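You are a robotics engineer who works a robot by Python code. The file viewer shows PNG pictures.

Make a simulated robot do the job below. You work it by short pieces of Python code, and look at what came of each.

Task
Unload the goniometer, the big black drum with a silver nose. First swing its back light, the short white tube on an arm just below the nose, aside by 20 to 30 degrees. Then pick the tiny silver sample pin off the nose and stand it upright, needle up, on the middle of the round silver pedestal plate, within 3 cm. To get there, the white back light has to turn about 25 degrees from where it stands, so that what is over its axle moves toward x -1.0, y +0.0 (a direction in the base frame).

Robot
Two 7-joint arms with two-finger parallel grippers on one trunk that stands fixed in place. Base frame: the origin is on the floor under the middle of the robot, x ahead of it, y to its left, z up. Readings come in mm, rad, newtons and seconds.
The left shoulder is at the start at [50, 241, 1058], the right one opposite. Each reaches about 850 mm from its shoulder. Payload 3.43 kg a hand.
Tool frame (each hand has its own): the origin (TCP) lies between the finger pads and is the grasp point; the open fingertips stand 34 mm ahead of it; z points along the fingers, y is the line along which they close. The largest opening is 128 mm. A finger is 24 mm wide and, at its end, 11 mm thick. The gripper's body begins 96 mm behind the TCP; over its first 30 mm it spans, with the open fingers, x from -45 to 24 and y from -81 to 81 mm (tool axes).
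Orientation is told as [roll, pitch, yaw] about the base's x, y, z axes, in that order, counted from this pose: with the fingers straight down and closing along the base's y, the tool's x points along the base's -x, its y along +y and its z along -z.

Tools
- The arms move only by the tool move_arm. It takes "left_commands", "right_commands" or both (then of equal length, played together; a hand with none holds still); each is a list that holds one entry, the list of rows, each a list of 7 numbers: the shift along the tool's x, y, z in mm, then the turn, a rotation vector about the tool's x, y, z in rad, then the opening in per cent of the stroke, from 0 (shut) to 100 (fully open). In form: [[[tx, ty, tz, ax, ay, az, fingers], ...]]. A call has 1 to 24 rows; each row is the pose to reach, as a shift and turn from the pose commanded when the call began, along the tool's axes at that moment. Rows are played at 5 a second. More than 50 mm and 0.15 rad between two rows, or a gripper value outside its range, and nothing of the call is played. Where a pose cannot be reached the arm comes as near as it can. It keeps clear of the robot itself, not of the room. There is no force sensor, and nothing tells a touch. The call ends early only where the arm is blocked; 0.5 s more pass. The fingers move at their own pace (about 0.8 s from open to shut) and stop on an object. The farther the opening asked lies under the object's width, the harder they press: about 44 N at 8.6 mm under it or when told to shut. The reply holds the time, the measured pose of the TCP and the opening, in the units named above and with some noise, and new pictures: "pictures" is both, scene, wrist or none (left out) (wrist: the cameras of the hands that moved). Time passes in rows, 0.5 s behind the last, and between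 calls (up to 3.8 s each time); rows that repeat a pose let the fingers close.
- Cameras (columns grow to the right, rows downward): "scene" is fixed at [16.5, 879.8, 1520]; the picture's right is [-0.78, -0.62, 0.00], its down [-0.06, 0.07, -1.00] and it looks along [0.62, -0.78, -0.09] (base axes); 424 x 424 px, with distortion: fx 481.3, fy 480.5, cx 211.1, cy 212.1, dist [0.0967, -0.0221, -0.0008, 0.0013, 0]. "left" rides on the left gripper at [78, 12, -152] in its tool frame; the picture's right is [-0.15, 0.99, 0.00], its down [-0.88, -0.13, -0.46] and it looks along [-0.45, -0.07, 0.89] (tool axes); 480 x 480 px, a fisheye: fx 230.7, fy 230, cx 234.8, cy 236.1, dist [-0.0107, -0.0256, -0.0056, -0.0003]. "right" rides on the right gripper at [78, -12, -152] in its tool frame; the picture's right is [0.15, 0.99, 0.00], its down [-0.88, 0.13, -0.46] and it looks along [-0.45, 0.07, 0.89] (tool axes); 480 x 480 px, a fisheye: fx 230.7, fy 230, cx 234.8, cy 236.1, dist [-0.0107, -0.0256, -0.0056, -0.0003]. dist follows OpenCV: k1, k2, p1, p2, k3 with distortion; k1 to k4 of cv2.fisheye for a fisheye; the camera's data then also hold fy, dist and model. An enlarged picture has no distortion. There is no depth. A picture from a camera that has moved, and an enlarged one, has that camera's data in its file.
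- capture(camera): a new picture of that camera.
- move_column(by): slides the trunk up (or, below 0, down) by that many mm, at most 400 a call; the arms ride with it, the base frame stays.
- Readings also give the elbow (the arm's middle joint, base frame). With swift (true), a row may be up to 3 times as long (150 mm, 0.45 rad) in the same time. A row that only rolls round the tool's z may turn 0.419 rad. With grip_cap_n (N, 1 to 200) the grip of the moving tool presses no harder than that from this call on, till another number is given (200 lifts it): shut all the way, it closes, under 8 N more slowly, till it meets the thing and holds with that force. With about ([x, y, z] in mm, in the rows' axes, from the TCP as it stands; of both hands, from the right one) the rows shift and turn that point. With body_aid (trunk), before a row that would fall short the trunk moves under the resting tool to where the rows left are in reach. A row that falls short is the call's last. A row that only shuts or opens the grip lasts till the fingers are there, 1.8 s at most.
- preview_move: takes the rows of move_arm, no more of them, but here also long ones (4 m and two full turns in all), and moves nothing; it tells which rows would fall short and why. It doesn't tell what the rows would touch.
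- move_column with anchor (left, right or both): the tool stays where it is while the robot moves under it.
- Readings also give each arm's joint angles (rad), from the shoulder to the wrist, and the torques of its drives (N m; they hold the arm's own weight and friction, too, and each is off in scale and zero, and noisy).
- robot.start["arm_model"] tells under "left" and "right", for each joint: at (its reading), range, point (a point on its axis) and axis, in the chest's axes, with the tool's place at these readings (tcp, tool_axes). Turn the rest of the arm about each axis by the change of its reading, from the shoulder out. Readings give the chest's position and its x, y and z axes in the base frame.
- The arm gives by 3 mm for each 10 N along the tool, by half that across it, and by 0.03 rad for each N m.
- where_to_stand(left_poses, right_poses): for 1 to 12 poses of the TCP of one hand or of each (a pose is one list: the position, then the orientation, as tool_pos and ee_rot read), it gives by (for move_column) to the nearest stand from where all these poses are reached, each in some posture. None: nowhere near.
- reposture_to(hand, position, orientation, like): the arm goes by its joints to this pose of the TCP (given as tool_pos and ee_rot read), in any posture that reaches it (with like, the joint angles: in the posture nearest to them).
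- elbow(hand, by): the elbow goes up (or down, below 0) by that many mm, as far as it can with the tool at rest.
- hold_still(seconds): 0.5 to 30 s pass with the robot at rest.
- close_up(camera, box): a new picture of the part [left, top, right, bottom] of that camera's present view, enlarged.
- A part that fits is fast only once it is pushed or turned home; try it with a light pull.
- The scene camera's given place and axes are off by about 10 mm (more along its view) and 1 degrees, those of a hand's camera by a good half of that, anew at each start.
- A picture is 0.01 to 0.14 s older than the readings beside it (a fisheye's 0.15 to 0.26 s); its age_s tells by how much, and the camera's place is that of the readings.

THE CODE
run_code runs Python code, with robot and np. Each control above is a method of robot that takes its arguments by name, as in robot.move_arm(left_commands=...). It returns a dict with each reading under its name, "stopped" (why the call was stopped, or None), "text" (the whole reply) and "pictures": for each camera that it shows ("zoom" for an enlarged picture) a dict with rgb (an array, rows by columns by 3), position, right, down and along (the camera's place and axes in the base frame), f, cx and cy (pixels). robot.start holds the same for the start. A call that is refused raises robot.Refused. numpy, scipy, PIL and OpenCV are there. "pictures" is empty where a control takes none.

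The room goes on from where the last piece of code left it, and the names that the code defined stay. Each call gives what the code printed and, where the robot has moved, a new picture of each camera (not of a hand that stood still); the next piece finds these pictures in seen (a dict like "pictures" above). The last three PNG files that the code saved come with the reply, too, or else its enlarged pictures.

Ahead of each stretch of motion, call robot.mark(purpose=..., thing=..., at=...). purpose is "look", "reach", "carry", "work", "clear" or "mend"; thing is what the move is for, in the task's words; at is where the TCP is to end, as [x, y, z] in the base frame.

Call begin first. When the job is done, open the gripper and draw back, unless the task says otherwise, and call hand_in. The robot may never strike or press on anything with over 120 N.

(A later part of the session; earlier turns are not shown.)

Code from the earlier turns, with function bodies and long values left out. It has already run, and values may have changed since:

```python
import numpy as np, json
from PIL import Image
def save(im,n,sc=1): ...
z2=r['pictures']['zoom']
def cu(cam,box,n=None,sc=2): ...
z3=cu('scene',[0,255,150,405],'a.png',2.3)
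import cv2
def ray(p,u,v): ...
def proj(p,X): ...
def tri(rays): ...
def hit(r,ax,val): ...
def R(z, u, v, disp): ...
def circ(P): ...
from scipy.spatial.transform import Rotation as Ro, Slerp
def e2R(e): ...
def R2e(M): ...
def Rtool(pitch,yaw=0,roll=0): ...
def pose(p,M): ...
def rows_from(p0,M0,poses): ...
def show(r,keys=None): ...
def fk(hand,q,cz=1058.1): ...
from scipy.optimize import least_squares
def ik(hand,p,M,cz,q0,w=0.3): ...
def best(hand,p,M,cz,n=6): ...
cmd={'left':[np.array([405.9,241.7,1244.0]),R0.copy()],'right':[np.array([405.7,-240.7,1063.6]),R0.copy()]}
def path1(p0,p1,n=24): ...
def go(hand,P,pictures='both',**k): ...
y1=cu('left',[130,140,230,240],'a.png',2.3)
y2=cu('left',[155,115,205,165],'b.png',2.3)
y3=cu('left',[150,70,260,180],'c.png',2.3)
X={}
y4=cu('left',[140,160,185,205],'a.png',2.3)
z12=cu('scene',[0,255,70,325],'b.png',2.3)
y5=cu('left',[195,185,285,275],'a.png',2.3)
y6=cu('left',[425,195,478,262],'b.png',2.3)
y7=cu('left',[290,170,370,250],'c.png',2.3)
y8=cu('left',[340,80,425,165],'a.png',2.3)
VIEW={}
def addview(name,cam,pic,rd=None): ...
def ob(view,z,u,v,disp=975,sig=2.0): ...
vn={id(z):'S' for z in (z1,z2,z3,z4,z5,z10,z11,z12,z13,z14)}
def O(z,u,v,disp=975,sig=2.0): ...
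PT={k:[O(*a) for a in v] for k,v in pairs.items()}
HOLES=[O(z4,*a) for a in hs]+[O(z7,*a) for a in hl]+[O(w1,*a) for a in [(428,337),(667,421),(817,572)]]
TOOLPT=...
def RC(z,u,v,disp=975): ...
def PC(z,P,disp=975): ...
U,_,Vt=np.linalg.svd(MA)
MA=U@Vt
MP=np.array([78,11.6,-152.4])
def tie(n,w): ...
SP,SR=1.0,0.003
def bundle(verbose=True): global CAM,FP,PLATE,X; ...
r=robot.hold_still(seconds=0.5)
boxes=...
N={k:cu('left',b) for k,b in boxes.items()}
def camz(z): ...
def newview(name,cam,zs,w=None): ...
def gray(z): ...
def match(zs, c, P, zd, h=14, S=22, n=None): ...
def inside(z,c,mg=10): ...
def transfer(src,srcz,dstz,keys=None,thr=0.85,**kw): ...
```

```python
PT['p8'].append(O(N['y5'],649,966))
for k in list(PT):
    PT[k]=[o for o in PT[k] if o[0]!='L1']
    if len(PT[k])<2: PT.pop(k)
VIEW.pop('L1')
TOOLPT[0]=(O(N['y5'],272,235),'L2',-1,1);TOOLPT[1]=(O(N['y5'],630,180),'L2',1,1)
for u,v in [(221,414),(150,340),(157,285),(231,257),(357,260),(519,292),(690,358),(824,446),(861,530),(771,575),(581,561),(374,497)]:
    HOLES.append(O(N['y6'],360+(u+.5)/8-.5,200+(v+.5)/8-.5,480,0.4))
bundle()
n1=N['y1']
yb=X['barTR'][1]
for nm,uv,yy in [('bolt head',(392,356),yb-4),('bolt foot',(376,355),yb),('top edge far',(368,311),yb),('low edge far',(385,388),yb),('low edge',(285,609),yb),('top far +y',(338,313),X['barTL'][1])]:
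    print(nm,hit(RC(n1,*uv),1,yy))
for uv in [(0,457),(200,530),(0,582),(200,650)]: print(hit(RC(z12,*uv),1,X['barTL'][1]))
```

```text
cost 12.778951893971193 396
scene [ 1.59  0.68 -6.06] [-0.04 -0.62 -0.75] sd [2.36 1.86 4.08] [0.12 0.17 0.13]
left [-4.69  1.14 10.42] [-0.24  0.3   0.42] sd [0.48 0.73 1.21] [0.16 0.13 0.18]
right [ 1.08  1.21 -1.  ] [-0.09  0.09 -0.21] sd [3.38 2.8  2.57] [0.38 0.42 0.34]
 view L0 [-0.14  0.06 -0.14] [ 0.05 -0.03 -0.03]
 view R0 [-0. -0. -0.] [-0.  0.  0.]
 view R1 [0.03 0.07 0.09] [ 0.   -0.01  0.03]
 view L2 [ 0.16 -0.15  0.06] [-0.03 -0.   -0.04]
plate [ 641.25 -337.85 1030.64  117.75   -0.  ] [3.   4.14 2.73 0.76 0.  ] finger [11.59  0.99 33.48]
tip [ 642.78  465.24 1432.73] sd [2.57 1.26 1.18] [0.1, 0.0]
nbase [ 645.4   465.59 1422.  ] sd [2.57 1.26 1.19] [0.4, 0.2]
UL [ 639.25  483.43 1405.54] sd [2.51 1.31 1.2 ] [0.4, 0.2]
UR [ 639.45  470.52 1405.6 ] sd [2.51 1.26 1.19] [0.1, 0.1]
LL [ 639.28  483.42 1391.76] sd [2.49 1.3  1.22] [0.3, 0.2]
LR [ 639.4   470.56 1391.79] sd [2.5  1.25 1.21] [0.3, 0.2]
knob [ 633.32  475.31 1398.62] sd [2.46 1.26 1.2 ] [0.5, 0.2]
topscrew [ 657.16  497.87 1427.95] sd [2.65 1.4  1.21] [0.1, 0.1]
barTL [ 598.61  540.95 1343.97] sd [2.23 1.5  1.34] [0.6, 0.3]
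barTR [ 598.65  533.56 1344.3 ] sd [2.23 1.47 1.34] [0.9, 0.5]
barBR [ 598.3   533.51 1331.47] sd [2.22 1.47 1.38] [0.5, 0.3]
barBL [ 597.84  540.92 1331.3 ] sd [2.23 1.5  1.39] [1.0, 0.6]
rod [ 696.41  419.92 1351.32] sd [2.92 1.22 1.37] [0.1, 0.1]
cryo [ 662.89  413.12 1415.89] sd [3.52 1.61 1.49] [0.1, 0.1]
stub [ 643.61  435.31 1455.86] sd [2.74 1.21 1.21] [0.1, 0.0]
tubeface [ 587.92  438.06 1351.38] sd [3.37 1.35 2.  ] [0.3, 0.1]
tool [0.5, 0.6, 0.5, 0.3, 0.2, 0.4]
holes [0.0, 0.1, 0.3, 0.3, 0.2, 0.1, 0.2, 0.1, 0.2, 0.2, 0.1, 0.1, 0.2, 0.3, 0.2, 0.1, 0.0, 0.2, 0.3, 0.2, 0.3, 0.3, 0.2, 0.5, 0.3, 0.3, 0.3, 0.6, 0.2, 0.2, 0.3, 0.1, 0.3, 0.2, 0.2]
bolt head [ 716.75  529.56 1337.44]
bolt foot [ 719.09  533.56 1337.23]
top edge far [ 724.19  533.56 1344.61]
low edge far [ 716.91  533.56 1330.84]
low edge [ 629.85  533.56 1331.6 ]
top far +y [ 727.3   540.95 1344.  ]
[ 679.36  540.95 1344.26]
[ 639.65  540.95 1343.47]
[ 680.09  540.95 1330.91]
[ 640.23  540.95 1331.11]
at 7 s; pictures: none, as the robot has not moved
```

```python
def fitcyl(rays,p0,r0,ax=1):
    def mk(x):
        p=np.array(p0,float); d=np.zeros(3); d[ax]=1; o=[i for i in range(3) if i!=ax]
        p[o]+=x[:2]; d[o]=x[2:4]; return p,d/np.linalg.norm(d)
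    def f(x):
        p,d=mk(x); return [abs((o-p)@np.cross(d,u))/np.linalg.norm(np.cross(d,u))-x[4] for o,u in rays]
    rr=least_squares(f,[0,0,0,0,r0]); return (*mk(rr.x),rr.x[4],rr.fun)
tube=fitcyl([RC(z3,*a) for a in [(430,148),(590,90),(490,313),(650,249)]]+[RC(n1,*a) for a in [(555,464),(730,421),(620,707),(800,673)]],[592,455,1348],19)
rod=fitcyl([RC(z12,*a) for a in [(520,562),(860,466),(540,696),(890,596)]]+[RC(n1,*a) for a in [(290,611),(490,567),(280,701),(505,652)]],[600,510,1340],7)
print(tube);print(rod)
def near(r_,p,d):
    o,u=r_; A=np.c_[d,-u]; t=np.linalg.lstsq(A,o-p,rcond=None)[0]; return p+d*t[0]
print('ends',near(RC(z3,440,240),*tube[:2]),near(RC(n1,779,545),*tube[:2]))
for nm,uv in [('white block top',(395,565)),('black box',(360,720))]: print(nm,[hit(RC(z3,*uv),0,x) for x in (560,590,620)])
print('white block L',[hit(RC(n1,648,875),0,x) for x in (560,590,620)])
y9=cu('left',[150,190,260,300],'a.png',2.3); vn[id(y9)]='L2'
z15=cu('scene',[30,210,100,280]); vn[id(z15)]='S'
y10=cu('left',[168,120,198,150],'b.png',2.3); vn[id(y10)]='L2'
z16=cu('scene',[42,220,74,252],'c.png',2.3); vn[id(z16)]='S'
```

```text
(array([ 599.4 ,  455.  , 1345.37]), array([ 0.34,  0.91, -0.26]), np.float64(19.544314419637686), array([-0.11, -0.06,  0.14, -0.22,  0.37, -0.19,  0.09, -0.02]))
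(array([ 607.06,  510.  , 1336.8 ]), array([-0.07,  1.  , -0.03]), np.float64(6.8266231124564225), array([-0.21,  0.05, -0.21,  0.07,  0.07,  0.09,  0.07,  0.08]))
ends [ 607.6   476.94 1339.15] [ 593.42  439.01 1349.9 ]
white block top [array([ 560.  ,  521.  , 1287.81]), array([ 590.  ,  501.18, 1275.12]), array([ 620.  ,  481.35, 1262.42])]
black box [array([ 560.  ,  529.7 , 1257.91]), array([ 590.  ,  510.35, 1243.58]), array([ 620.  ,  490.99, 1229.25])]
white block L [array([ 560.  ,  465.39, 1316.54]), array([ 590.  ,  474.98, 1292.72]), array([ 620.  ,  484.58, 1268.9 ])]
at 7 s; pictures: a.png, b.png, c.png
```

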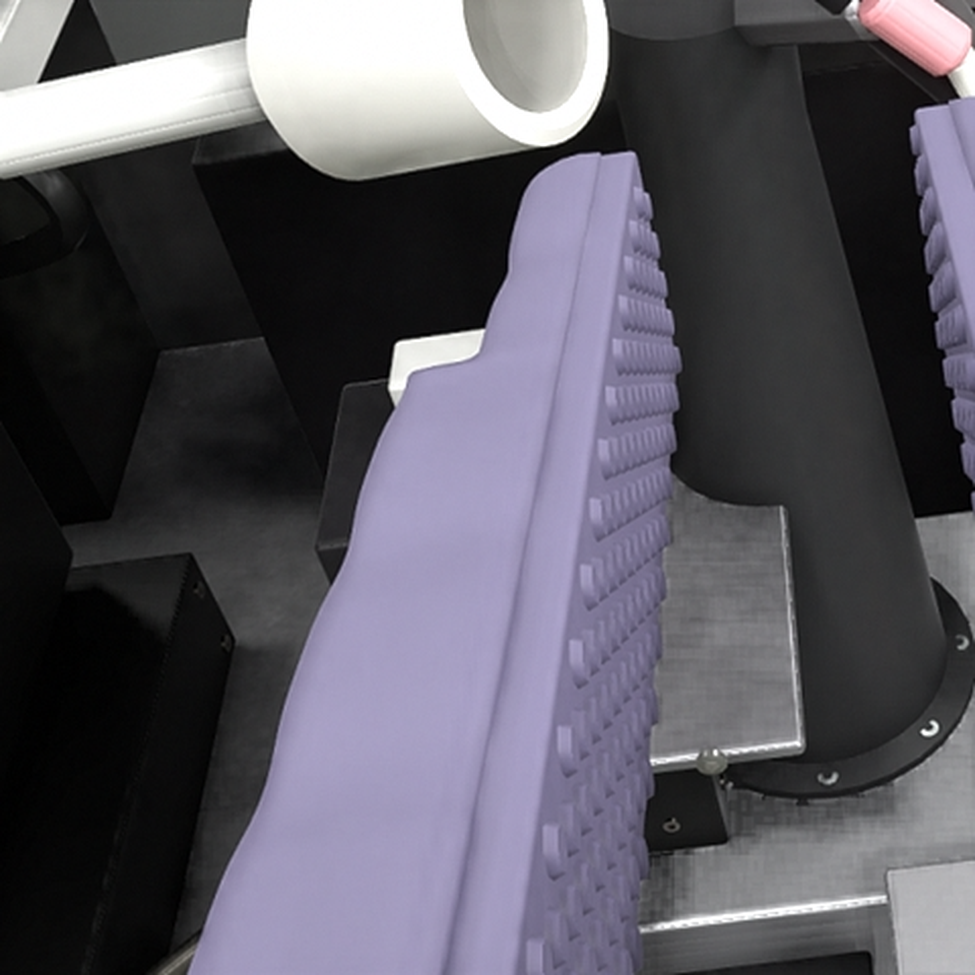

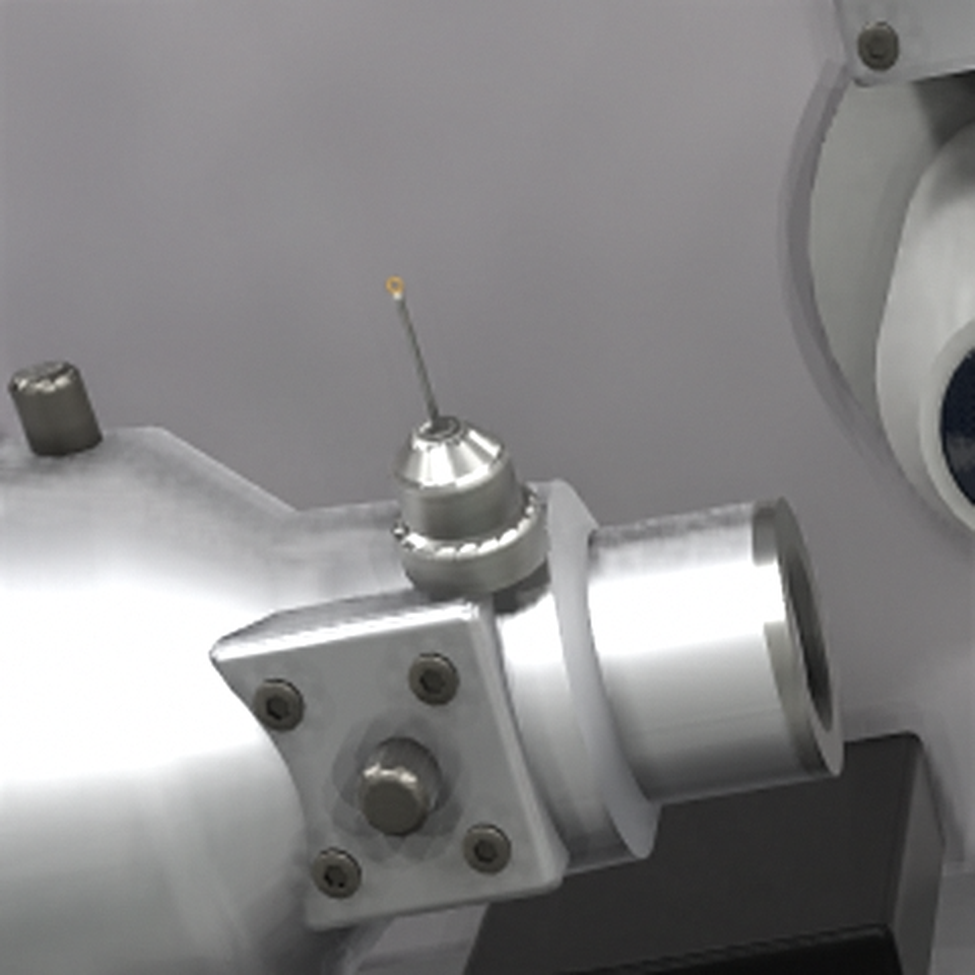

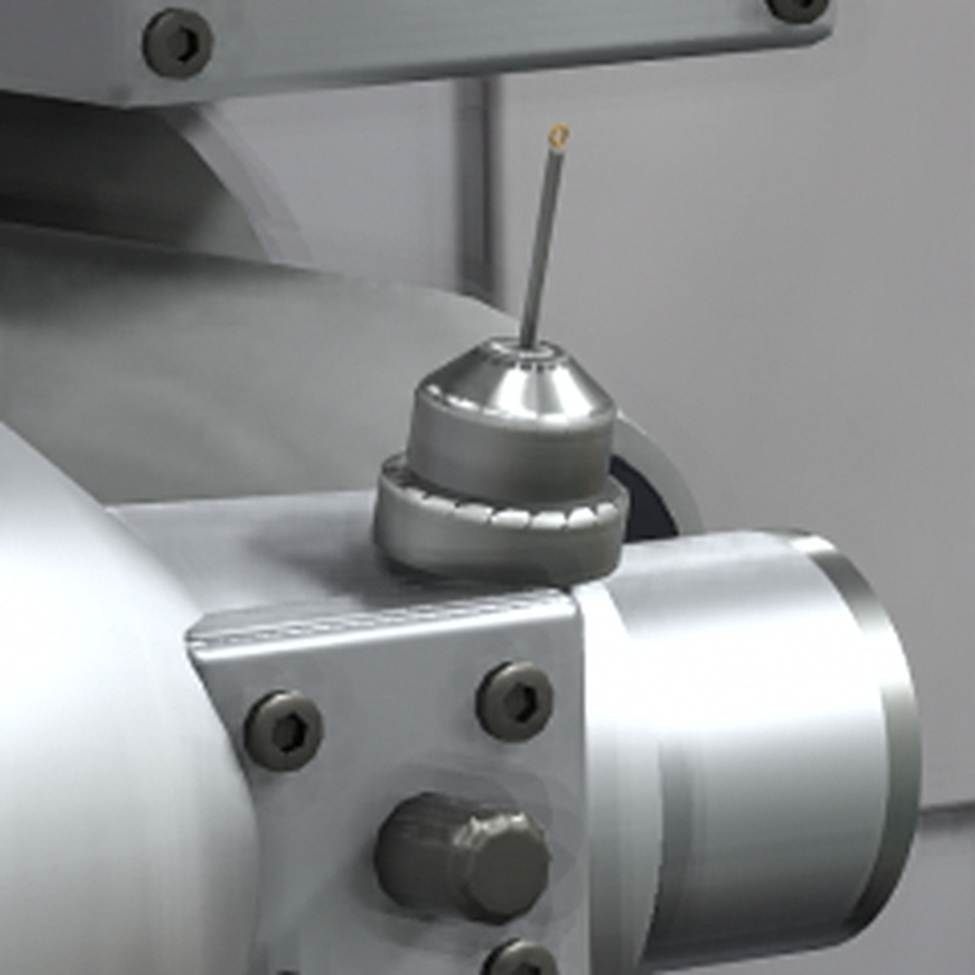

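```python
print('white block',tri([RC(z3,341,570),RC(y9,397,341)]),tri([RC(z3,378,588),RC(y9,390,388)]))
H=np.array([718,537,1337.4])
def rotL(P,deg): return H+(np.array(P)-H)@Ro.from_euler('y',-deg,degrees=True).as_matrix().T
a,d,rt=tube[:3]; e1=np.cross(d,[0,0,1]);e1/=np.linalg.norm(e1);e2=np.cross(d,e1)
SURF=np.array([a+d*t+rt*(np.cos(p)*e1+np.sin(p)*e2) for t in np.linspace(-16,22,39) for p in np.linspace(0,2*np.pi,90)])
YP=458
def contact(deg):
    S=rotL(SURF,deg); m=np.abs(S[:,1]-YP)<10; return S[m][S[m][:,2].argmax()],S[S[:,2].argmin()],S[:,2].max()
for g in (0,10,20,24,25,28,30): print(g,*contact(g))
Mpush=Rtool(1)
def tcp_for(deg):
    c=contact(deg)[0]; cc=rotL(a,deg)
    return np.array([cc[0]+12-34,YP,c[2]+11.8+0.3])
def smooth(t): return t*t*(3-2*t)
def slerp(M0,M1,t): return M0@Ro.from_rotvec(t*Ro.from_matrix(M0.T@M1).as_rotvec()).as_matrix()
def bez(pts,t):
    pts=[np.array(p,float) for p in pts]
    while len(pts)>1: pts=[p+(q-p)*t for p,q in zip(pts,pts[1:])]
    return pts[0]
pA=tcp_for(0); p0,M0=cmd['left']
P=[]
for t in [0.06,0.18,0.33,0.48,0.62,0.74,0.85,0.93,1.0]:
    P.append((bez([p0,[500,440,1400],pA+[0,0,24],pA+[0,0,2]],t),slerp(M0,Mpush,min(1,t*1.2)),20-18*min(1,t*2)))
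for g in [1.5,4,6.5,9,11.5,14,16.3,18.5,20.5,22.2,23.5,24.2,24.5]:
    P.append((tcp_for(g),Mpush,2))
for p in P: print(p[0],p[2])
print(robot.preview_move(left_commands=[rows_from(p0,M0,P)])['text'])
```

```text
white block (array([ 631.72,  487.71, 1260.29]), [0.1, 0.1]) (array([ 617.47,  487.73, 1259.8 ]), [0.4, 0.4])
0 [ 595.78  448.28 1367.57] [ 605.42  470.1  1320.84] 1368.3595421606917
10 [ 595.33  448.21 1346.09] [ 606.18  471.63 1301.22] 1346.9266824877636
20 [ 598.59  448.06 1325.  ] [ 611.64  472.74 1282.18] 1325.7105587700655
24 [ 601.41  448.41 1316.78] [ 614.49  473.31 1274.86] 1317.4347284907722
25 [ 604.71  448.17 1314.76] [ 615.6   473.31 1273.07] 1315.3854762391
28 [ 606.05  448.17 1308.86] [ 617.86  473.88 1267.78] 1309.3345877224917
30 [ 607.12  448.17 1304.97] [ 620.35  473.88 1264.32] 1305.358370258954
[ 463.43  406.96 1391.73] 17.84
[ 481.81  419.48 1394.67] 13.52
[ 506.19  432.56 1397.14] 8.12
[ 530.05  442.84 1397.88] 2.719999999999999
[ 549.9   449.98 1396.69] 2
[ 563.63  454.28 1393.96] 2
[ 572.55  456.77 1389.9 ] 2
[ 576.3   457.73 1385.92] 2
[ 577.4   458.   1381.67] 2
[ 577.23  458.   1376.46] 2
[ 577.13  458.   1371.07] 2
[ 577.26  458.   1365.67] 2
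[ 577.61  458.   1360.33] 2
[ 578.19  458.   1354.98] 2
[ 579.    458.   1349.65] 2
[ 579.93  458.   1344.83] 2
[ 581.    458.   1340.23] 2
[ 582.12  458.   1336.06] 2
[ 583.18  458.   1332.55] 2
[ 584.06  458.   1329.89] 2
[ 584.56  458.   1328.47] 2
[ 584.78  458.   1327.86] 2
every row is in reach
at 7 s; pictures: scene
```

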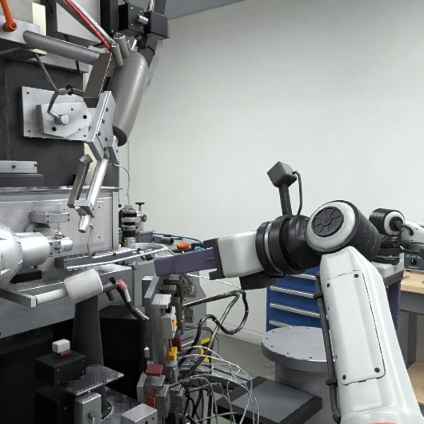

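```python
P=[]
for t in [0.04,0.14,0.28,0.44,0.59,0.72,0.83,0.92,0.975,0.997,1.0]:
    P.append((bez([p0,[500,440,1400],pA+[0,0,22],pA+[0,0,4]],t),slerp(M0,Mpush,min(1,t*1.15)),20-18*min(1,t*2)))
robot.mark(purpose='reach',thing='back light',at=[float(v) for v in P[-1][0]])
r=go('left',P); V3=r['pictures']; w3=r['left_width']
u1=cu('left',[205,125,265,185],'a.png',2.3)
u2=cu('left',[150,110,330,290],'b.png',2.3)
z17=cu('scene',[50,230,130,310],'c.png',2.3); vn[id(z17)]='S'
```

```text
stopped None | pos [578.4, 457.3, 1382.8] err [ 1.   -0.7  -0.87] rot err [-0.08 -0.16 -0.02] w 3.1
 q [2.33, 1.374, -1.684, 1.723, -1.962, 0.728, 0.536] tq [7.22, -6.67, 6.16, -1.02, -0.38, -0.99, 0.04] elbow [108.4, 540.7, 1213.9] chest [-0.4, -0.0, 1161.0]
at 10 s; pictures: scene, left, a.png, b.png, c.png
```

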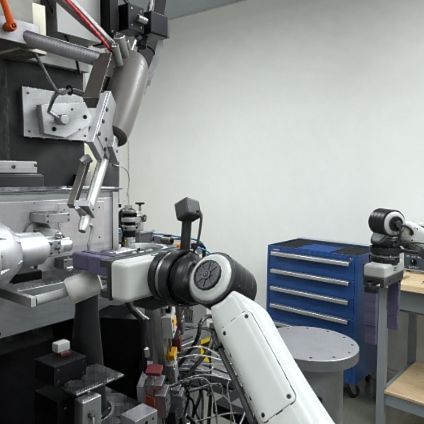

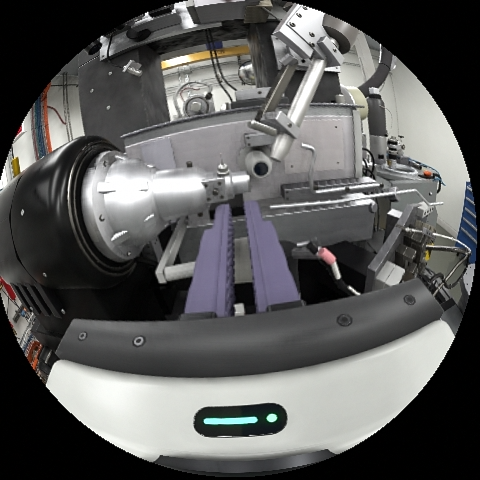

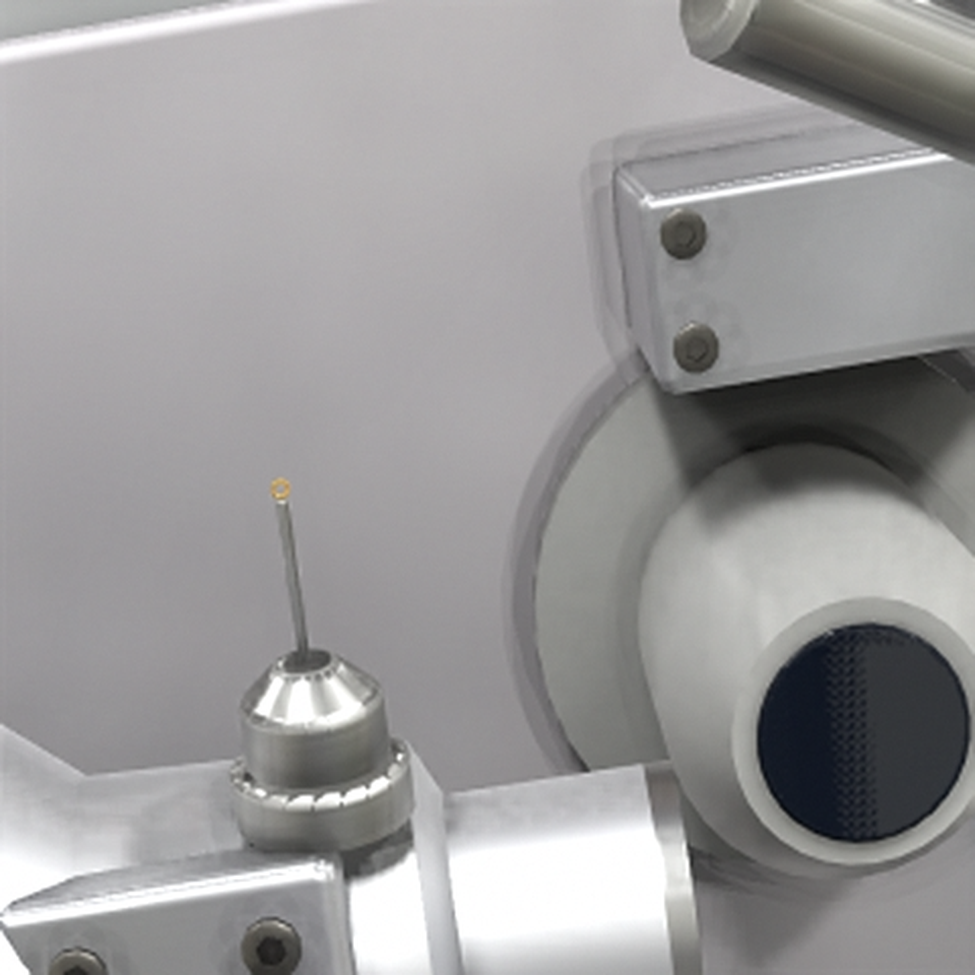

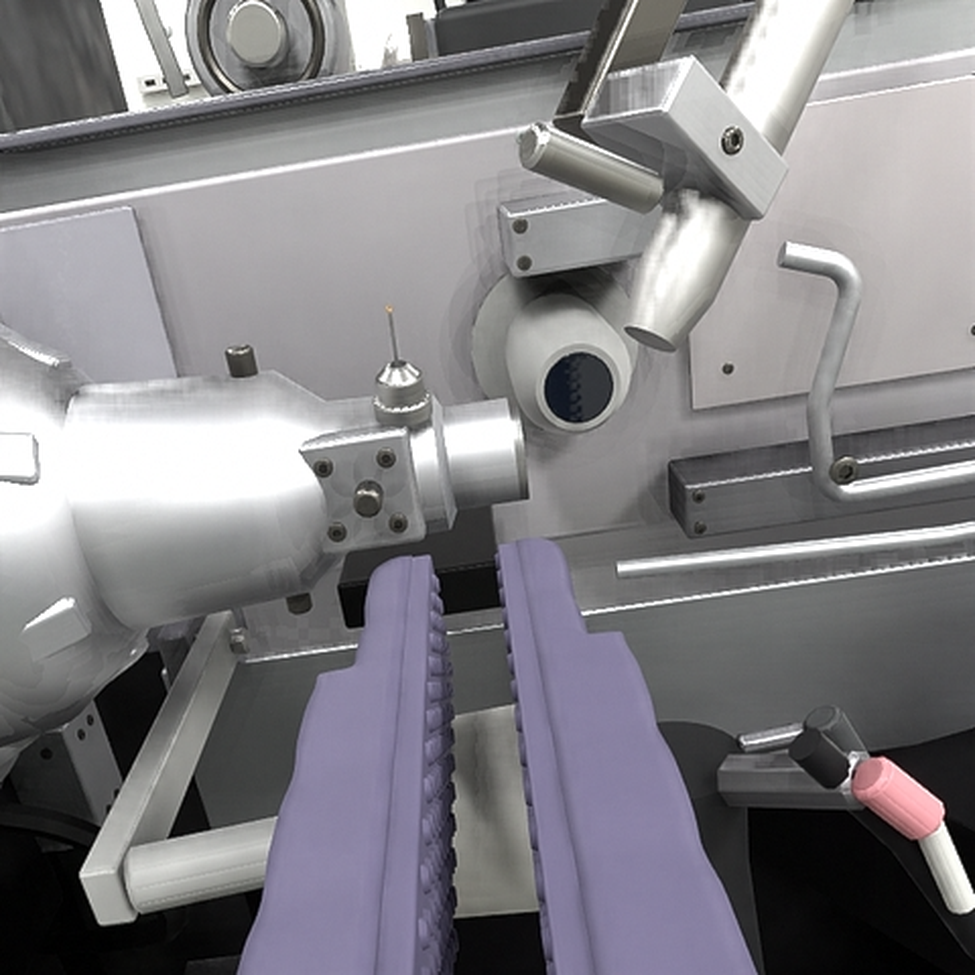

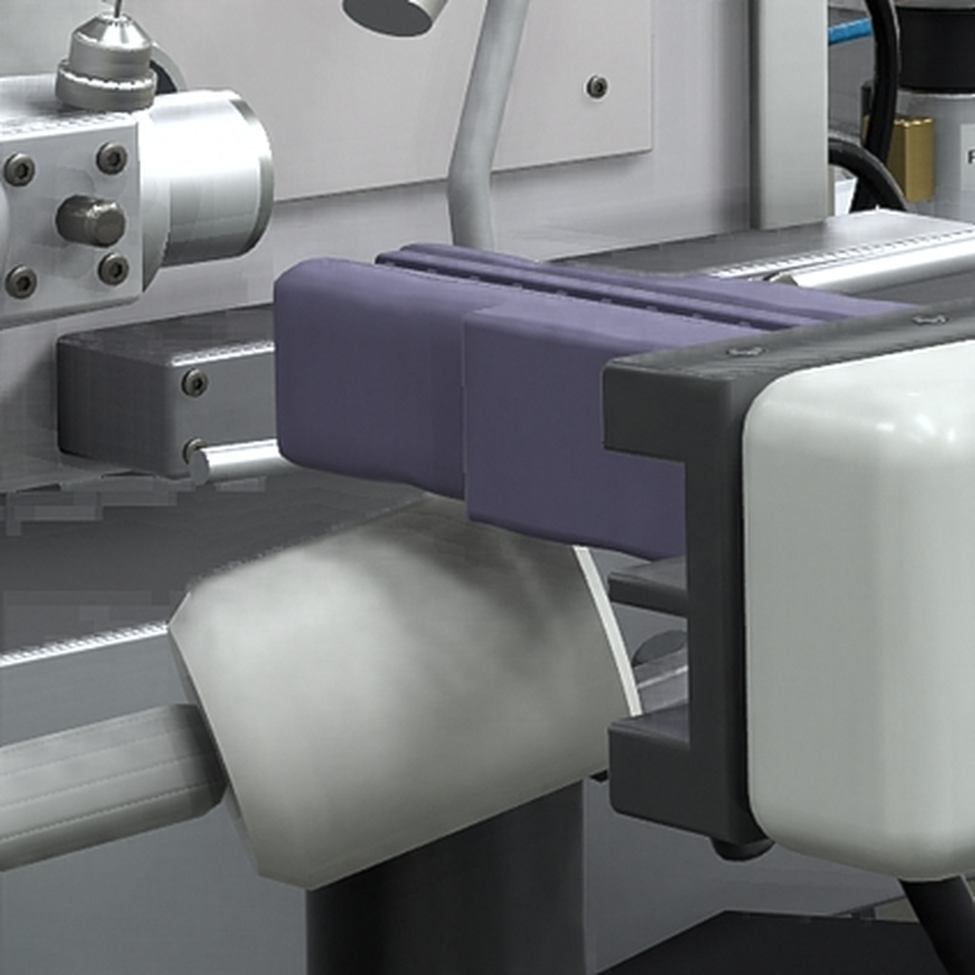

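```python
u3=cu('left',[180,140,260,220]); u4=cu('left',[130,210,210,290]); u5=cu('left',[250,90,350,220]); u6=cu('left',[340,160,440,290])
newview('L3','left',[u1,u2,u3,u4,u5,u6],w3)
transfer('L2',[N[k] for k in ('y1','y2','y3','y4','y5','y7','y8')]+[y10],[u1,u2,u3,u4,u5,u6],thr=0.8)
PT['sc1']=[O(u1,683,233),O(z2,213,72,848)];PT['sc2']=[O(u1,696,347),O(z2,214,136,848),O(z16,178,43),O(y10,878,45)]
PT['tip']=[O(z16,559,135),O(y10,395,285),O(u1,280,488)]
PT['nbase']=[O(z16,526,349),O(y10,438,428),O(u1,303,659)]
bundle()
for uv in [(428,556),(500,546)]:
    o,d_=RC(u2,*uv); tp,tR=CAM['L3'][2:]; print(hit((tR.T@(o-tp),tR.T@d_),0,11.6))
```

```text
L3 [ 577.25  456.87 1384.11] [  11.56   89.13 -168.55]
tip [-1.1 -7.3] 0.66 X; nbase [-1.8 -6.3] 0.86 ; UL [-0.1 -4.7] 0.98 ; UR [ 0.4 -5.6] 0.95 ; LL [ 0.9 -5. ] 0.94 ; LR [ 0.8 -5.4] 0.95 ; knob [ 0.3 -5.6] 0.96 ; topscrew [ 0.9 -5. ] 0.93 ; barTL [ 2.6 -7.3] 0.99 ; barTR [ 1.7 -8.1] 0.97 ; barBR [ 2.2 -6.3] 0.99 ; barBL [ 3.6 -6.2] 0.99 ; rod [ 1.1 -2.7] 0.97 ; cryo [-19.9   5. ] 0.8 ; stub [-0.9 -2.2] 0.78 X; tubeface [19.6 -7.7] 0.64 X; p1 [-1.1 -4.2] 0.95 ; p2 [-0.3 -3.9] 0.93 ; p3 [ 0.5 -4.4] 0.94 ; p9 [-0.2 -3.6] 0.69 X; p10 [-12.4   1. ] 0.62 X; p16 [-0.3 -2.8] 0.92 ; p17 [19.1 -5. ] 0.7 X; p18 [-0.5 -2.9] 0.89 ; blk1 [-4.2 -3.7] 0.86 ; blk2 [ 0.9 -3.8] 0.99 ; botscrew [ 1.4 -4.2] 0.98 ; 
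cost 43.664468542320876 486
scene [ 1.08  0.11 -7.05] [-0.05 -0.59 -0.75] sd [2.14 1.71 3.26] [0.12 0.15 0.12]
left [-4.78  1.22 10.07] [-0.22  0.31  0.48] sd [0.45 0.68 1.12] [0.14 0.12 0.16]
right [ 0.66  1.02 -1.3 ] [-0.08  0.06 -0.19] sd [3.25 2.76 2.55] [0.38 0.41 0.34]
 view L0 [-0.15  0.   -0.08] [ 0.02 -0.05 -0.  ]
 view R0 [-0. -0.  0.] [-0.  0. -0.]
 view R1 [0.01 0.04 0.1 ] [-0.   -0.01  0.03]
 view L2 [ 0.64 -0.23  0.36] [-0.07  0.   -0.02]
 view L3 [-0.44  0.16 -0.38] [ 0.09 -0.02 -0.06]
plate [ 641.3  -338.76 1030.51  117.9    -0.  ] [2.69 3.8  2.58 0.67 0.  ] finger [11.62  1.01 33.42]
tip [ 643.77  465.1  1433.18] sd [2.09 0.84 0.93] [0.3, 0.1, 0.2]
nbase [ 646.12  465.64 1422.44] sd [2.09 0.84 0.94] [0.8, 0.2, 0.6]
UL [ 640.02  483.49 1405.82] sd [2.05 0.87 0.97] [0.7, 0.4, 0.6]
UR [ 640.23  470.47 1405.94] sd [2.06 0.84 0.97] [0.1, 0.2, 0.1]
LL [ 640.05  483.39 1392.01] sd [2.04 0.87 1.  ] [0.6, 0.3, 0.5]
LR [ 640.17  470.49 1392.09] sd [2.04 0.83 0.99] [0.2, 0.4, 0.3]
knob [ 634.09  475.31 1398.96] sd [2.02 0.84 0.98] [0.4, 0.2, 0.1]
topscrew [ 658.02  497.83 1428.37] sd [2.16 0.95 0.96] [0.1, 0.4, 0.4]
barTL [ 599.49  541.11 1344.29] sd [1.81 1.04 1.13] [0.9, 0.3, 0.4]
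barTR [ 599.61  533.8  1344.71] sd [1.82 1.02 1.14] [1.5, 0.6, 0.9]
barBR [ 598.93  533.62 1331.66] sd [1.8  1.01 1.17] [0.7, 0.2, 0.2]
barBL [ 598.51  540.9  1331.36] sd [1.8  1.04 1.18] [1.4, 0.4, 0.5]
rod [ 697.47  419.52 1351.53] sd [2.4  0.85 1.16] [0.3, 0.7, 0.9]
cryo [ 655.1   421.04 1416.82] sd [3.98 1.5  1.29] [1.6, 7.3, 3.0]
stub [ 644.39  435.21 1456.29] sd [2.3  0.85 0.96] [0.1, 0.1]
tubeface [ 588.57  438.01 1351.63] sd [3.16 1.1  1.89] [0.3, 0.1]
blk1 [ 717.6   451.94 1350.63] sd [2.47 0.9  1.18] [0.7, 2.0, 2.8]
sc1 [ 727.38  433.62 1437.73] sd [2.7  0.93 1.01] [0.1, 0.2]
sc2 [ 727.05  433.69 1428.76] sd [2.57 0.9  1.01] [0.5, 0.7, 0.5, 0.4]
tool [0.4, 0.5, 0.7, 0.4, 0.3, 0.5]
holes [0.0, 0.1, 0.3, 0.3, 0.2, 0.2, 0.2, 0.1, 0.2, 0.2, 0.1, 0.1, 0.2, 0.4, 0.2, 0.1, 0.0, 0.2, 0.3, 0.2, 0.3, 0.3, 0.3, 0.5, 0.3, 0.3, 0.3, 0.6, 0.2, 0.2, 0.3, 0.1, 0.3, 0.2, 0.2]
[11.6  -6.63 33.68]
[11.6   6.41 33.31]
at 10 s; pictures: 092_zoom.png, 093_zoom.png, 094_zoom.png
```

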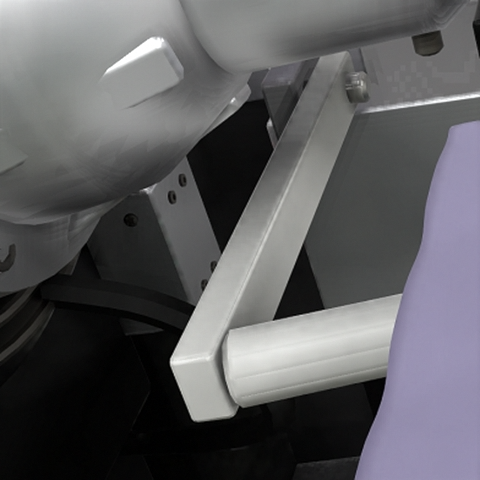

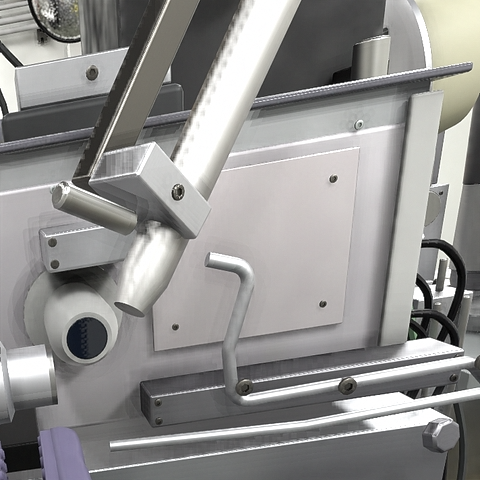

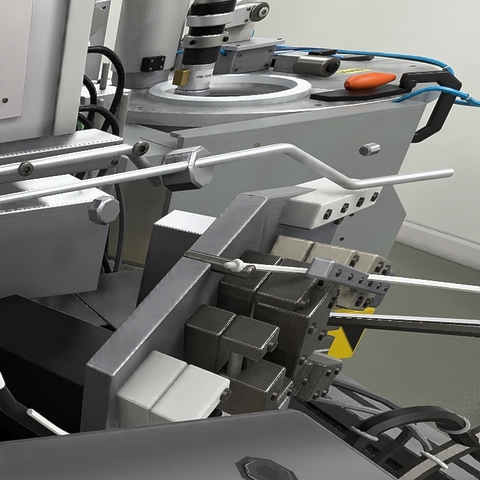

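```python
PT['cryo']=PT['cryo'][:2]; PT['blk1']=PT['blk1'][:2]
P=[(tcp_for(g),Mpush,2) for g in [-0.5,1,3,5.5,8,10.5,13,15.5,18,20.2,22,23.4,24.3,24.8,25]]
robot.mark(purpose='work',thing='back light',at=[float(v) for v in P[-1][0]])
r=go('left',P); V4=r['pictures']; w4=r['left_width']
t1=cu('left',[120,140,240,290],'a.png',2.3)
t2=cu('left',[150,70,330,250],'b.png',2.3)
z18=cu('scene',[0,255,110,365],'c.png',2.3); vn[id(z18)]='S'
```

```text
stopped None | pos [585.7, 456.7, 1326.9] err [ 0.55 -1.3   0.04] rot err [-0.12 -0.05  0.04] w 3.1
 q [2.217, 1.45, -1.714, 1.819, -2.117, 0.621, 0.663] tq [6.52, -5.18, 5.79, -0.36, -0.31, -0.73, 0.08] elbow [96.2, 548.8, 1191.1] chest [-0.4, -0.1, 1161.0]
at 13 s; pictures: scene, left, a.png, b.png, c.png
```

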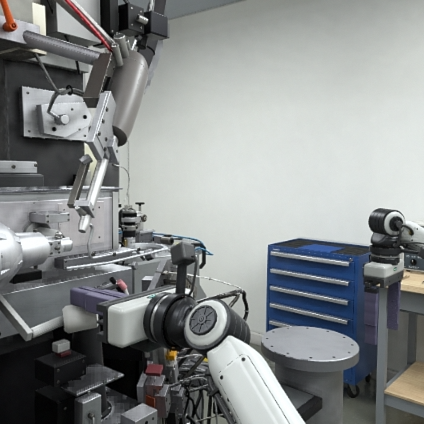

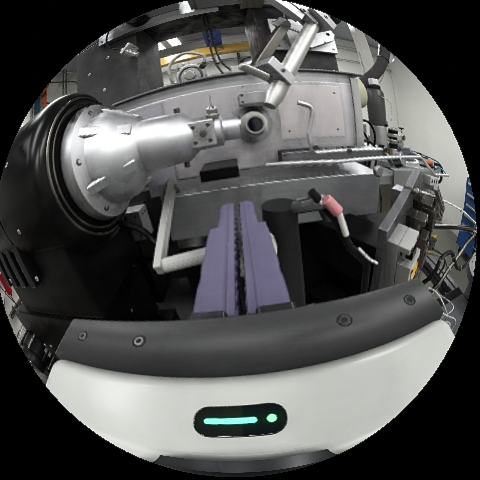

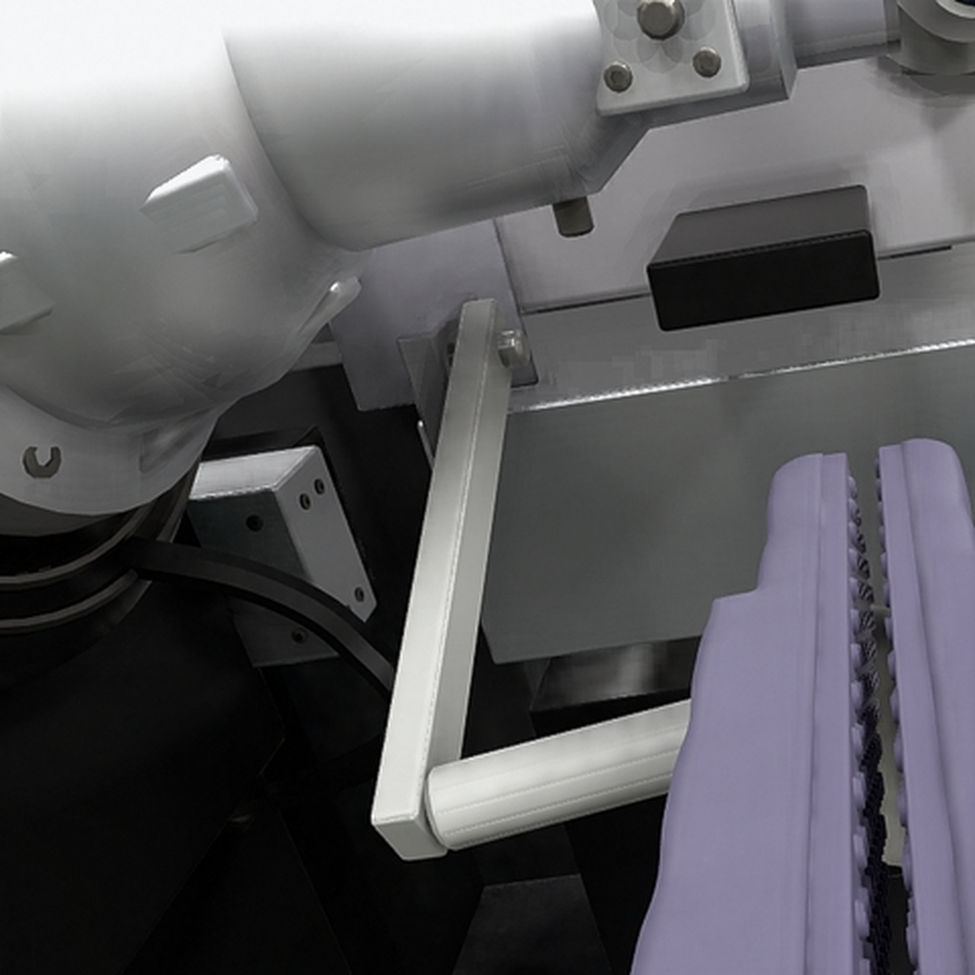

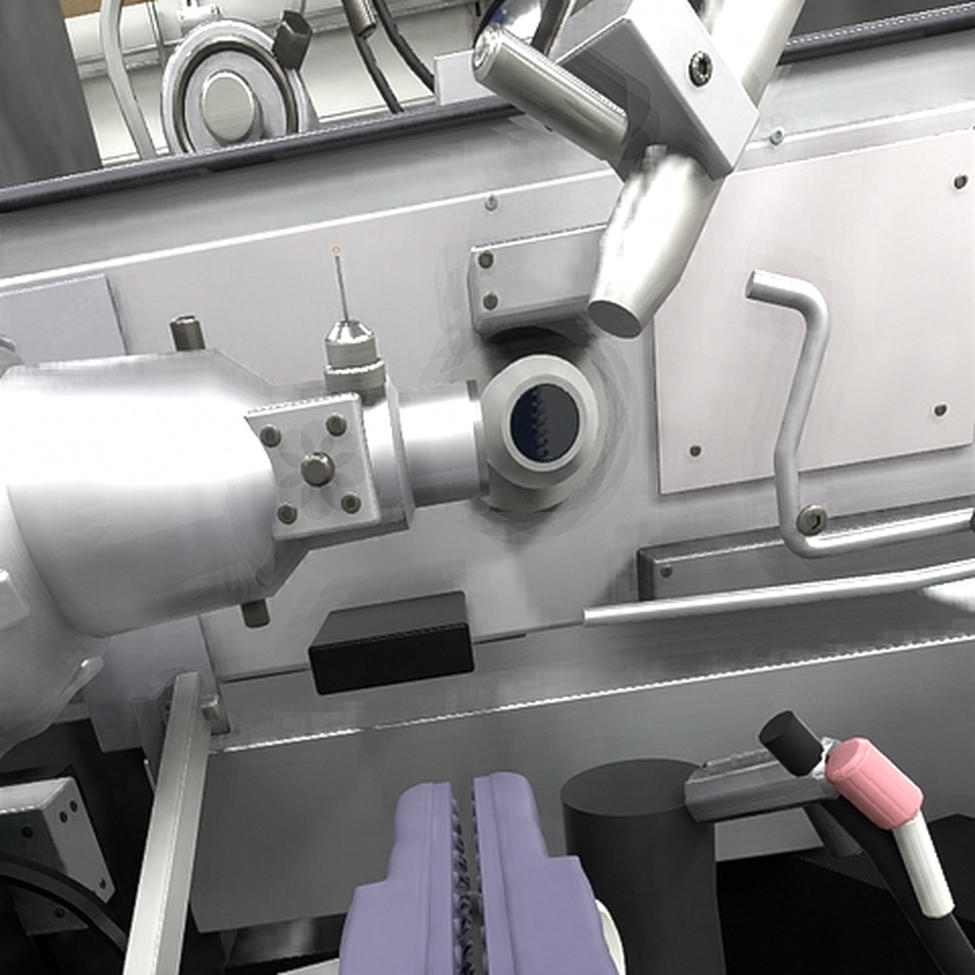

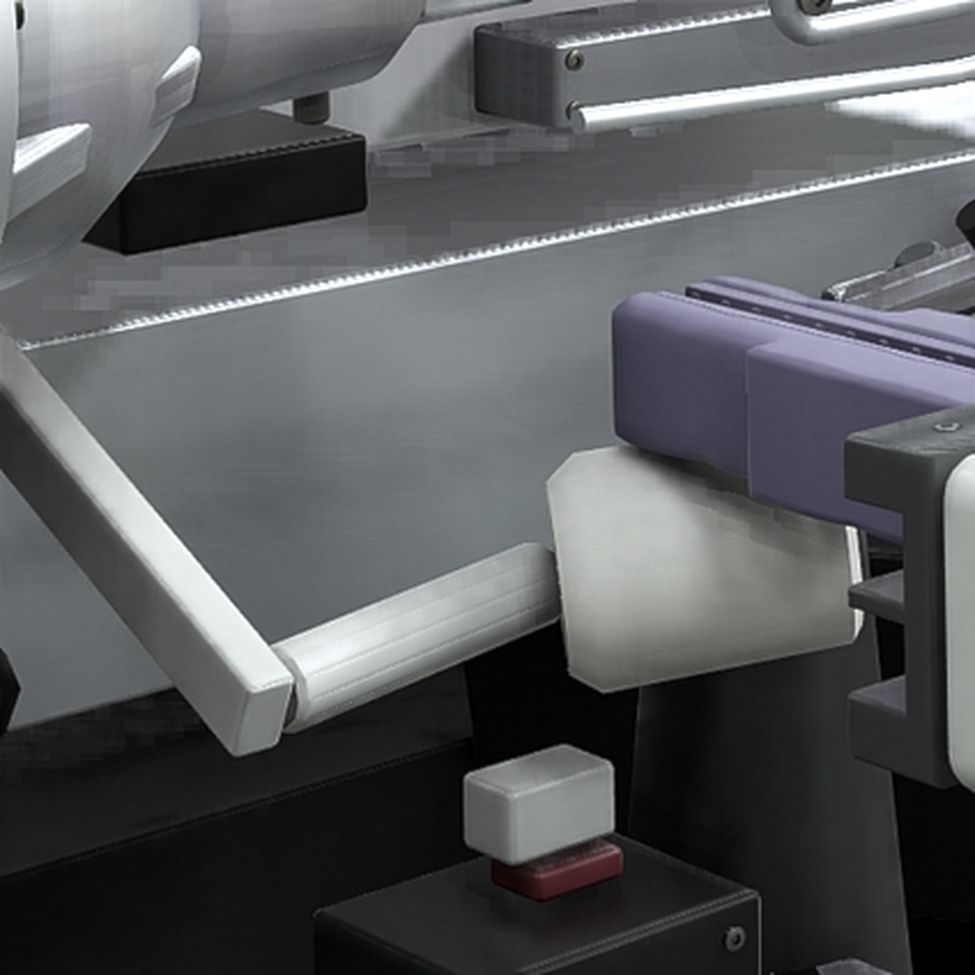

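```python
t3=cu('left',[192,92,232,132],'a.png',2.3); t4=cu('left',[180,90,260,170]); t5=cu('left',[250,60,350,190])
newview('L4','left',[t1,t2,t3,t4,t5],w4)
st=[k for k in PT if not k.startswith('bar') and k not in('tubeface','cryo','tip','nbase','stub','blk1')]
transfer('L3',[u1,u2,u3,u4,u5,u6],[t1,t2,t3,t4,t5],keys=st,thr=0.85)
TOOLPT+= [(O(t1,846,454),'L4',-1,1),(O(t1,879,448),'L4',1,1)]
bundle()
for k,a,b in [('barTL',(250,690),(372,822)),('barTR',(290,680),(418,813)),('barBL',(237,757),(403,859)),('barBR',(277,744),(447,853))]:
    Q,e=tri([RC(z18,*a),RC(t1,*b)]); v0=X[k]-H;v1=Q-H
    print(k,Q,e,np.degrees(np.arctan2(-v1[2],-v1[0])-np.arctan2(-v0[2],-v0[0])))
a_=hit(RC(z18,0,472),1,541);b_=hit(RC(z18,230,752),1,541); print('edge slope',np.degrees(np.arctan2(a_[2]-b_[2],a_[0]-b_[0])))
```

```text
L4 [ 584.58  456.8  1326.49] [   3.48   89.24 -176.64]
UL [ 1.7 18.1] 0.92 ; UR [ 1.6 19.1] 0.95 ; LL [ 1.1 10.1] 0.91 ; LR [ 0.6 10.1] 0.91 ; knob [ 2.  18.7] 0.9 ; topscrew [-0.1  7.7] 0.85 X; rod [0.2 3.4] 0.9 ; p16 [-1.   4.7] 0.74 X; p18 [-0.2  6.7] 0.95 ; blk2 [-0.2  2.1] 0.91 ; botscrew [0.4 6.4] 0.94 ; sc1 [0.1 9.2] 0.94 ; sc2 [-0.1  8.3] 0.97 ; 
cost 22.837884257667483 525
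scene [ 0.72  0.52 -7.97] [-0.05 -0.59 -0.77] sd [2.08 1.68 3.  ] [0.11 0.15 0.11]
left [-4.68  0.98 10.38] [-0.26  0.29  0.46] sd [0.44 0.65 1.04] [0.13 0.12 0.15]
right [ 0.22  0.9  -1.07] [-0.07  0.03 -0.18] sd [3.22 2.75 2.54] [0.37 0.41 0.33]
 view L0 [-0.12  0.11 -0.35] [ 0.04 -0.03 -0.01]
 view R0 [0. 0. 0.] [ 0.  0. -0.]
 view R1 [0.02 0.02 0.08] [-0.01 -0.01  0.02]
 view L2 [ 0.53 -0.23  0.07] [-0.08 -0.03 -0.06]
 view L3 [-0.28  0.25 -0.84] [ 0.12 -0.02 -0.02]
 view L4 [-0.09 -0.19  1.1 ] [-0.05  0.05  0.03]
plate [ 641.87 -339.62 1029.65  118.08   -0.  ] [2.59 3.7  2.51 0.65 0.  ] finger [11.65  0.96 33.56]
tip [ 644.74  465.29 1432.59] sd [1.9  0.7  0.84] [0.4, 0.1, 0.2]
nbase [ 647.09  465.83 1421.83] sd [1.9  0.69 0.85] [0.8, 0.2, 0.6]
UL [ 640.97  483.77 1405.16] sd [1.85 0.72 0.86] [0.8, 0.7, 0.4, 0.4]
UR [ 641.22  470.66 1405.28] sd [1.85 0.69 0.85] [0.1, 0.2, 0.0, 0.1]
LL [ 641.1   483.63 1391.26] sd [1.85 0.71 0.88] [0.7, 0.5, 0.3, 0.4]
LR [ 641.16  470.7  1391.38] sd [1.85 0.68 0.88] [0.2, 0.5, 0.2, 0.2]
knob [ 635.03  475.5  1398.29] sd [1.82 0.69 0.86] [0.4, 0.3, 0.2, 0.1]
topscrew [ 658.99  498.1  1427.77] sd [1.97 0.79 0.86] [0.1, 0.3, 0.3]
barTL [ 600.26  541.46 1343.53] sd [1.66 0.89 1.02] [0.9, 0.3, 0.4]
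barTR [ 600.38  534.12 1343.94] sd [1.67 0.86 1.03] [1.5, 0.7, 0.9]
barBR [ 599.69  533.94 1330.88] sd [1.65 0.85 1.06] [0.7, 0.3, 0.2]
barBL [ 599.26  541.24 1330.58] sd [1.65 0.89 1.07] [1.4, 0.2, 0.5]
rod [ 698.61  419.49 1350.71] sd [2.21 0.71 1.04] [0.3, 1.0, 0.3, 1.0]
cryo [ 664.72  413.03 1415.63] sd [3.03 1.31 1.25] [0.0, 0.1]
stub [ 645.39  435.33 1455.77] sd [2.12 0.73 0.88] [0.1, 0.0]
tubeface [ 589.37  438.11 1350.88] sd [3.08 1.02 1.84] [0.3, 0.1]
sc1 [ 728.59  433.85 1437.03] sd [2.43 0.78 0.9 ] [0.2, 0.5, 0.4]
sc2 [ 728.16  433.87 1428.14] sd [2.33 0.76 0.9 ] [0.1, 0.6, 0.5, 0.1, 0.1]
tool [0.5, 0.4, 0.6, 0.3, 0.4, 0.4, 0.4, 0.5]
holes [0.0, 0.1, 0.2, 0.3, 0.2, 0.2, 0.2, 0.2, 0.1, 0.1, 0.1, 0.1, 0.2, 0.3, 0.1, 0.1, 0.0, 0.2, 0.3, 0.2, 0.3, 0.3, 0.2, 0.5, 0.3, 0.3, 0.3, 0.6, 0.2, 0.2, 0.2, 0.1, 0.3, 0.1, 0.2]
barTL [ 607.48  541.42 1293.68] [0.0, 0.0] 24.56365592571004
barTR [ 608.42  534.24 1293.36] [0.2, 0.2] 25.07706034019824
barBL [ 612.08  541.34 1282.26] [0.3, 0.3] 24.21499598090998
barBR [ 612.69  534.15 1282.07] [0.2, 0.2] 24.559484766299537
edge slope 24.036469950932023
at 13 s; pictures: a.png
```

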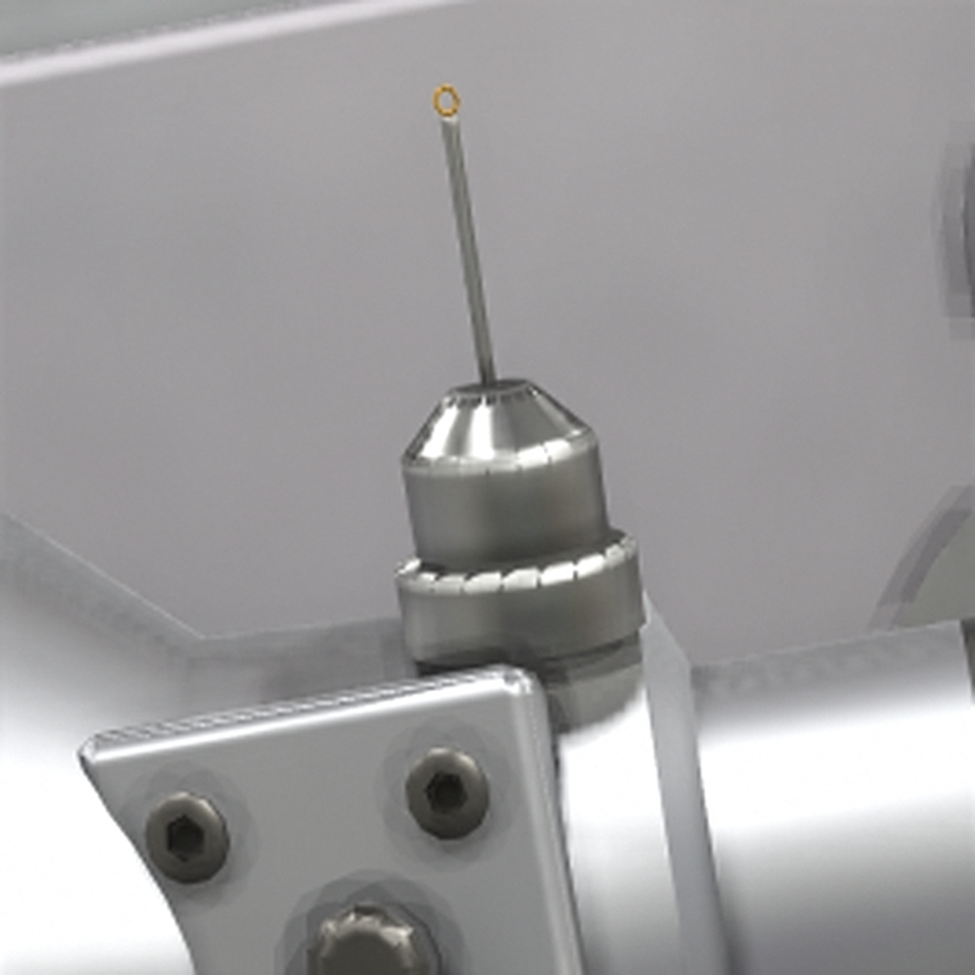

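```python
PT['tip'].append(O(t3,446,101));PT['nbase'].append(O(t3,487,388))
PT['blkTR']=[O(t3,523,680,sig=5),O(z16,570,597,sig=5),O(u1,325,868,sig=5),O(y10,478,607,sig=5)]
bundle(False)
ax=X['tip']-X['nbase']; print(X['tip'],X['nbase'],np.linalg.norm(ax),X['blkTR']); ax/=np.linalg.norm(ax); print(ax)
def rad_h(r_,p,d):
    o,u=r_; t=np.linalg.lstsq(np.c_[d,-u],o-p,rcond=None)[0]; return np.linalg.norm(p+d*t[0]-o-u*t[1]).round(2),t[0].round(2)
sil={'flange':[(t3,398,580),(t3,405,650),(t3,638,545),(t3,646,618),(z16,379,480),(z16,373,538),(z16,629,505),(z16,622,555),(u1,230,775),(u1,236,825),(u1,409,752),(u1,414,812)],
 'body':[(t3,402,468),(t3,415,555),(t3,597,440),(t3,609,525),(z16,415,395),(z16,408,455),(z16,616,410),(z16,610,470),(u1,239,705),(u1,245,755),(u1,385,700),(u1,390,738)]}
for k,v in sil.items(): print(k,[rad_h(RC(*a),X['nbase'],ax) for a in v])
from PIL import ImageDraw
def overlay(z,polys,name,disp=975):
    I=Image.fromarray(z['rgb'].astype(np.uint8)).resize((disp,disp),Image.LANCZOS); D=ImageDraw.Draw(I)
    for pts,col in polys: D.line([tuple(PC(z,p,disp)) for p in pts],fill=col,width=1)
    I.save(name)
def ring(c,a,r_):
    e1=np.cross(a,[0,1,0]);e1/=np.linalg.norm(e1);e2=np.cross(a,e1); return [c+r_*(np.cos(t)*e1+np.sin(t)*e2) for t in np.linspace(0,2*np.pi,50)]
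def pinpolys(nb,a): return [(ring(nb-a*h,a,r_),'red') for h,r_ in [(0,2.1),(3,4.85),(7.8,6),(11.8,6)]]+[([nb,nb+a*11],'red')]
for z,n in ((t3,'a.png'),(z16,'b.png'),(u1,'c.png')): overlay(z,pinpolys(X['nbase'],ax),n)
```

```text
[ 645.07  465.32 1432.57] [ 647.56  465.88 1421.73] 11.141196128112352 [ 643.39  466.27 1409.44]
[-0.22 -0.05  0.97]
flange [(np.float64(5.66), np.float64(-7.47)), (np.float64(5.88), np.float64(-10.49)), (np.float64(6.22), np.float64(-7.29)), (np.float64(6.17), np.float64(-10.46)), (np.float64(5.69), np.float64(-7.85)), (np.float64(5.53), np.float64(-10.87)), (np.float64(6.28), np.float64(-7.36)), (np.float64(6.35), np.float64(-9.99)), (np.float64(5.79), np.float64(-6.91)), (np.float64(5.9), np.float64(-10.43)), (np.float64(6.08), np.float64(-6.94)), (np.float64(5.95), np.float64(-11.16))]
body [(np.float64(4.61), np.float64(-2.85)), (np.float64(4.65), np.float64(-6.52)), (np.float64(4.88), np.float64(-2.73)), (np.float64(4.93), np.float64(-6.31)), (np.float64(4.66), np.float64(-3.24)), (np.float64(4.53), np.float64(-6.37)), (np.float64(4.91), np.float64(-2.57)), (np.float64(5.1), np.float64(-5.7)), (np.float64(4.52), np.float64(-2.28)), (np.float64(4.62), np.float64(-5.7)), (np.float64(4.91), np.float64(-3.22)), (np.float64(4.94), np.float64(-5.83))]
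at 13 s; pictures: a.png, b.png, c.png
```

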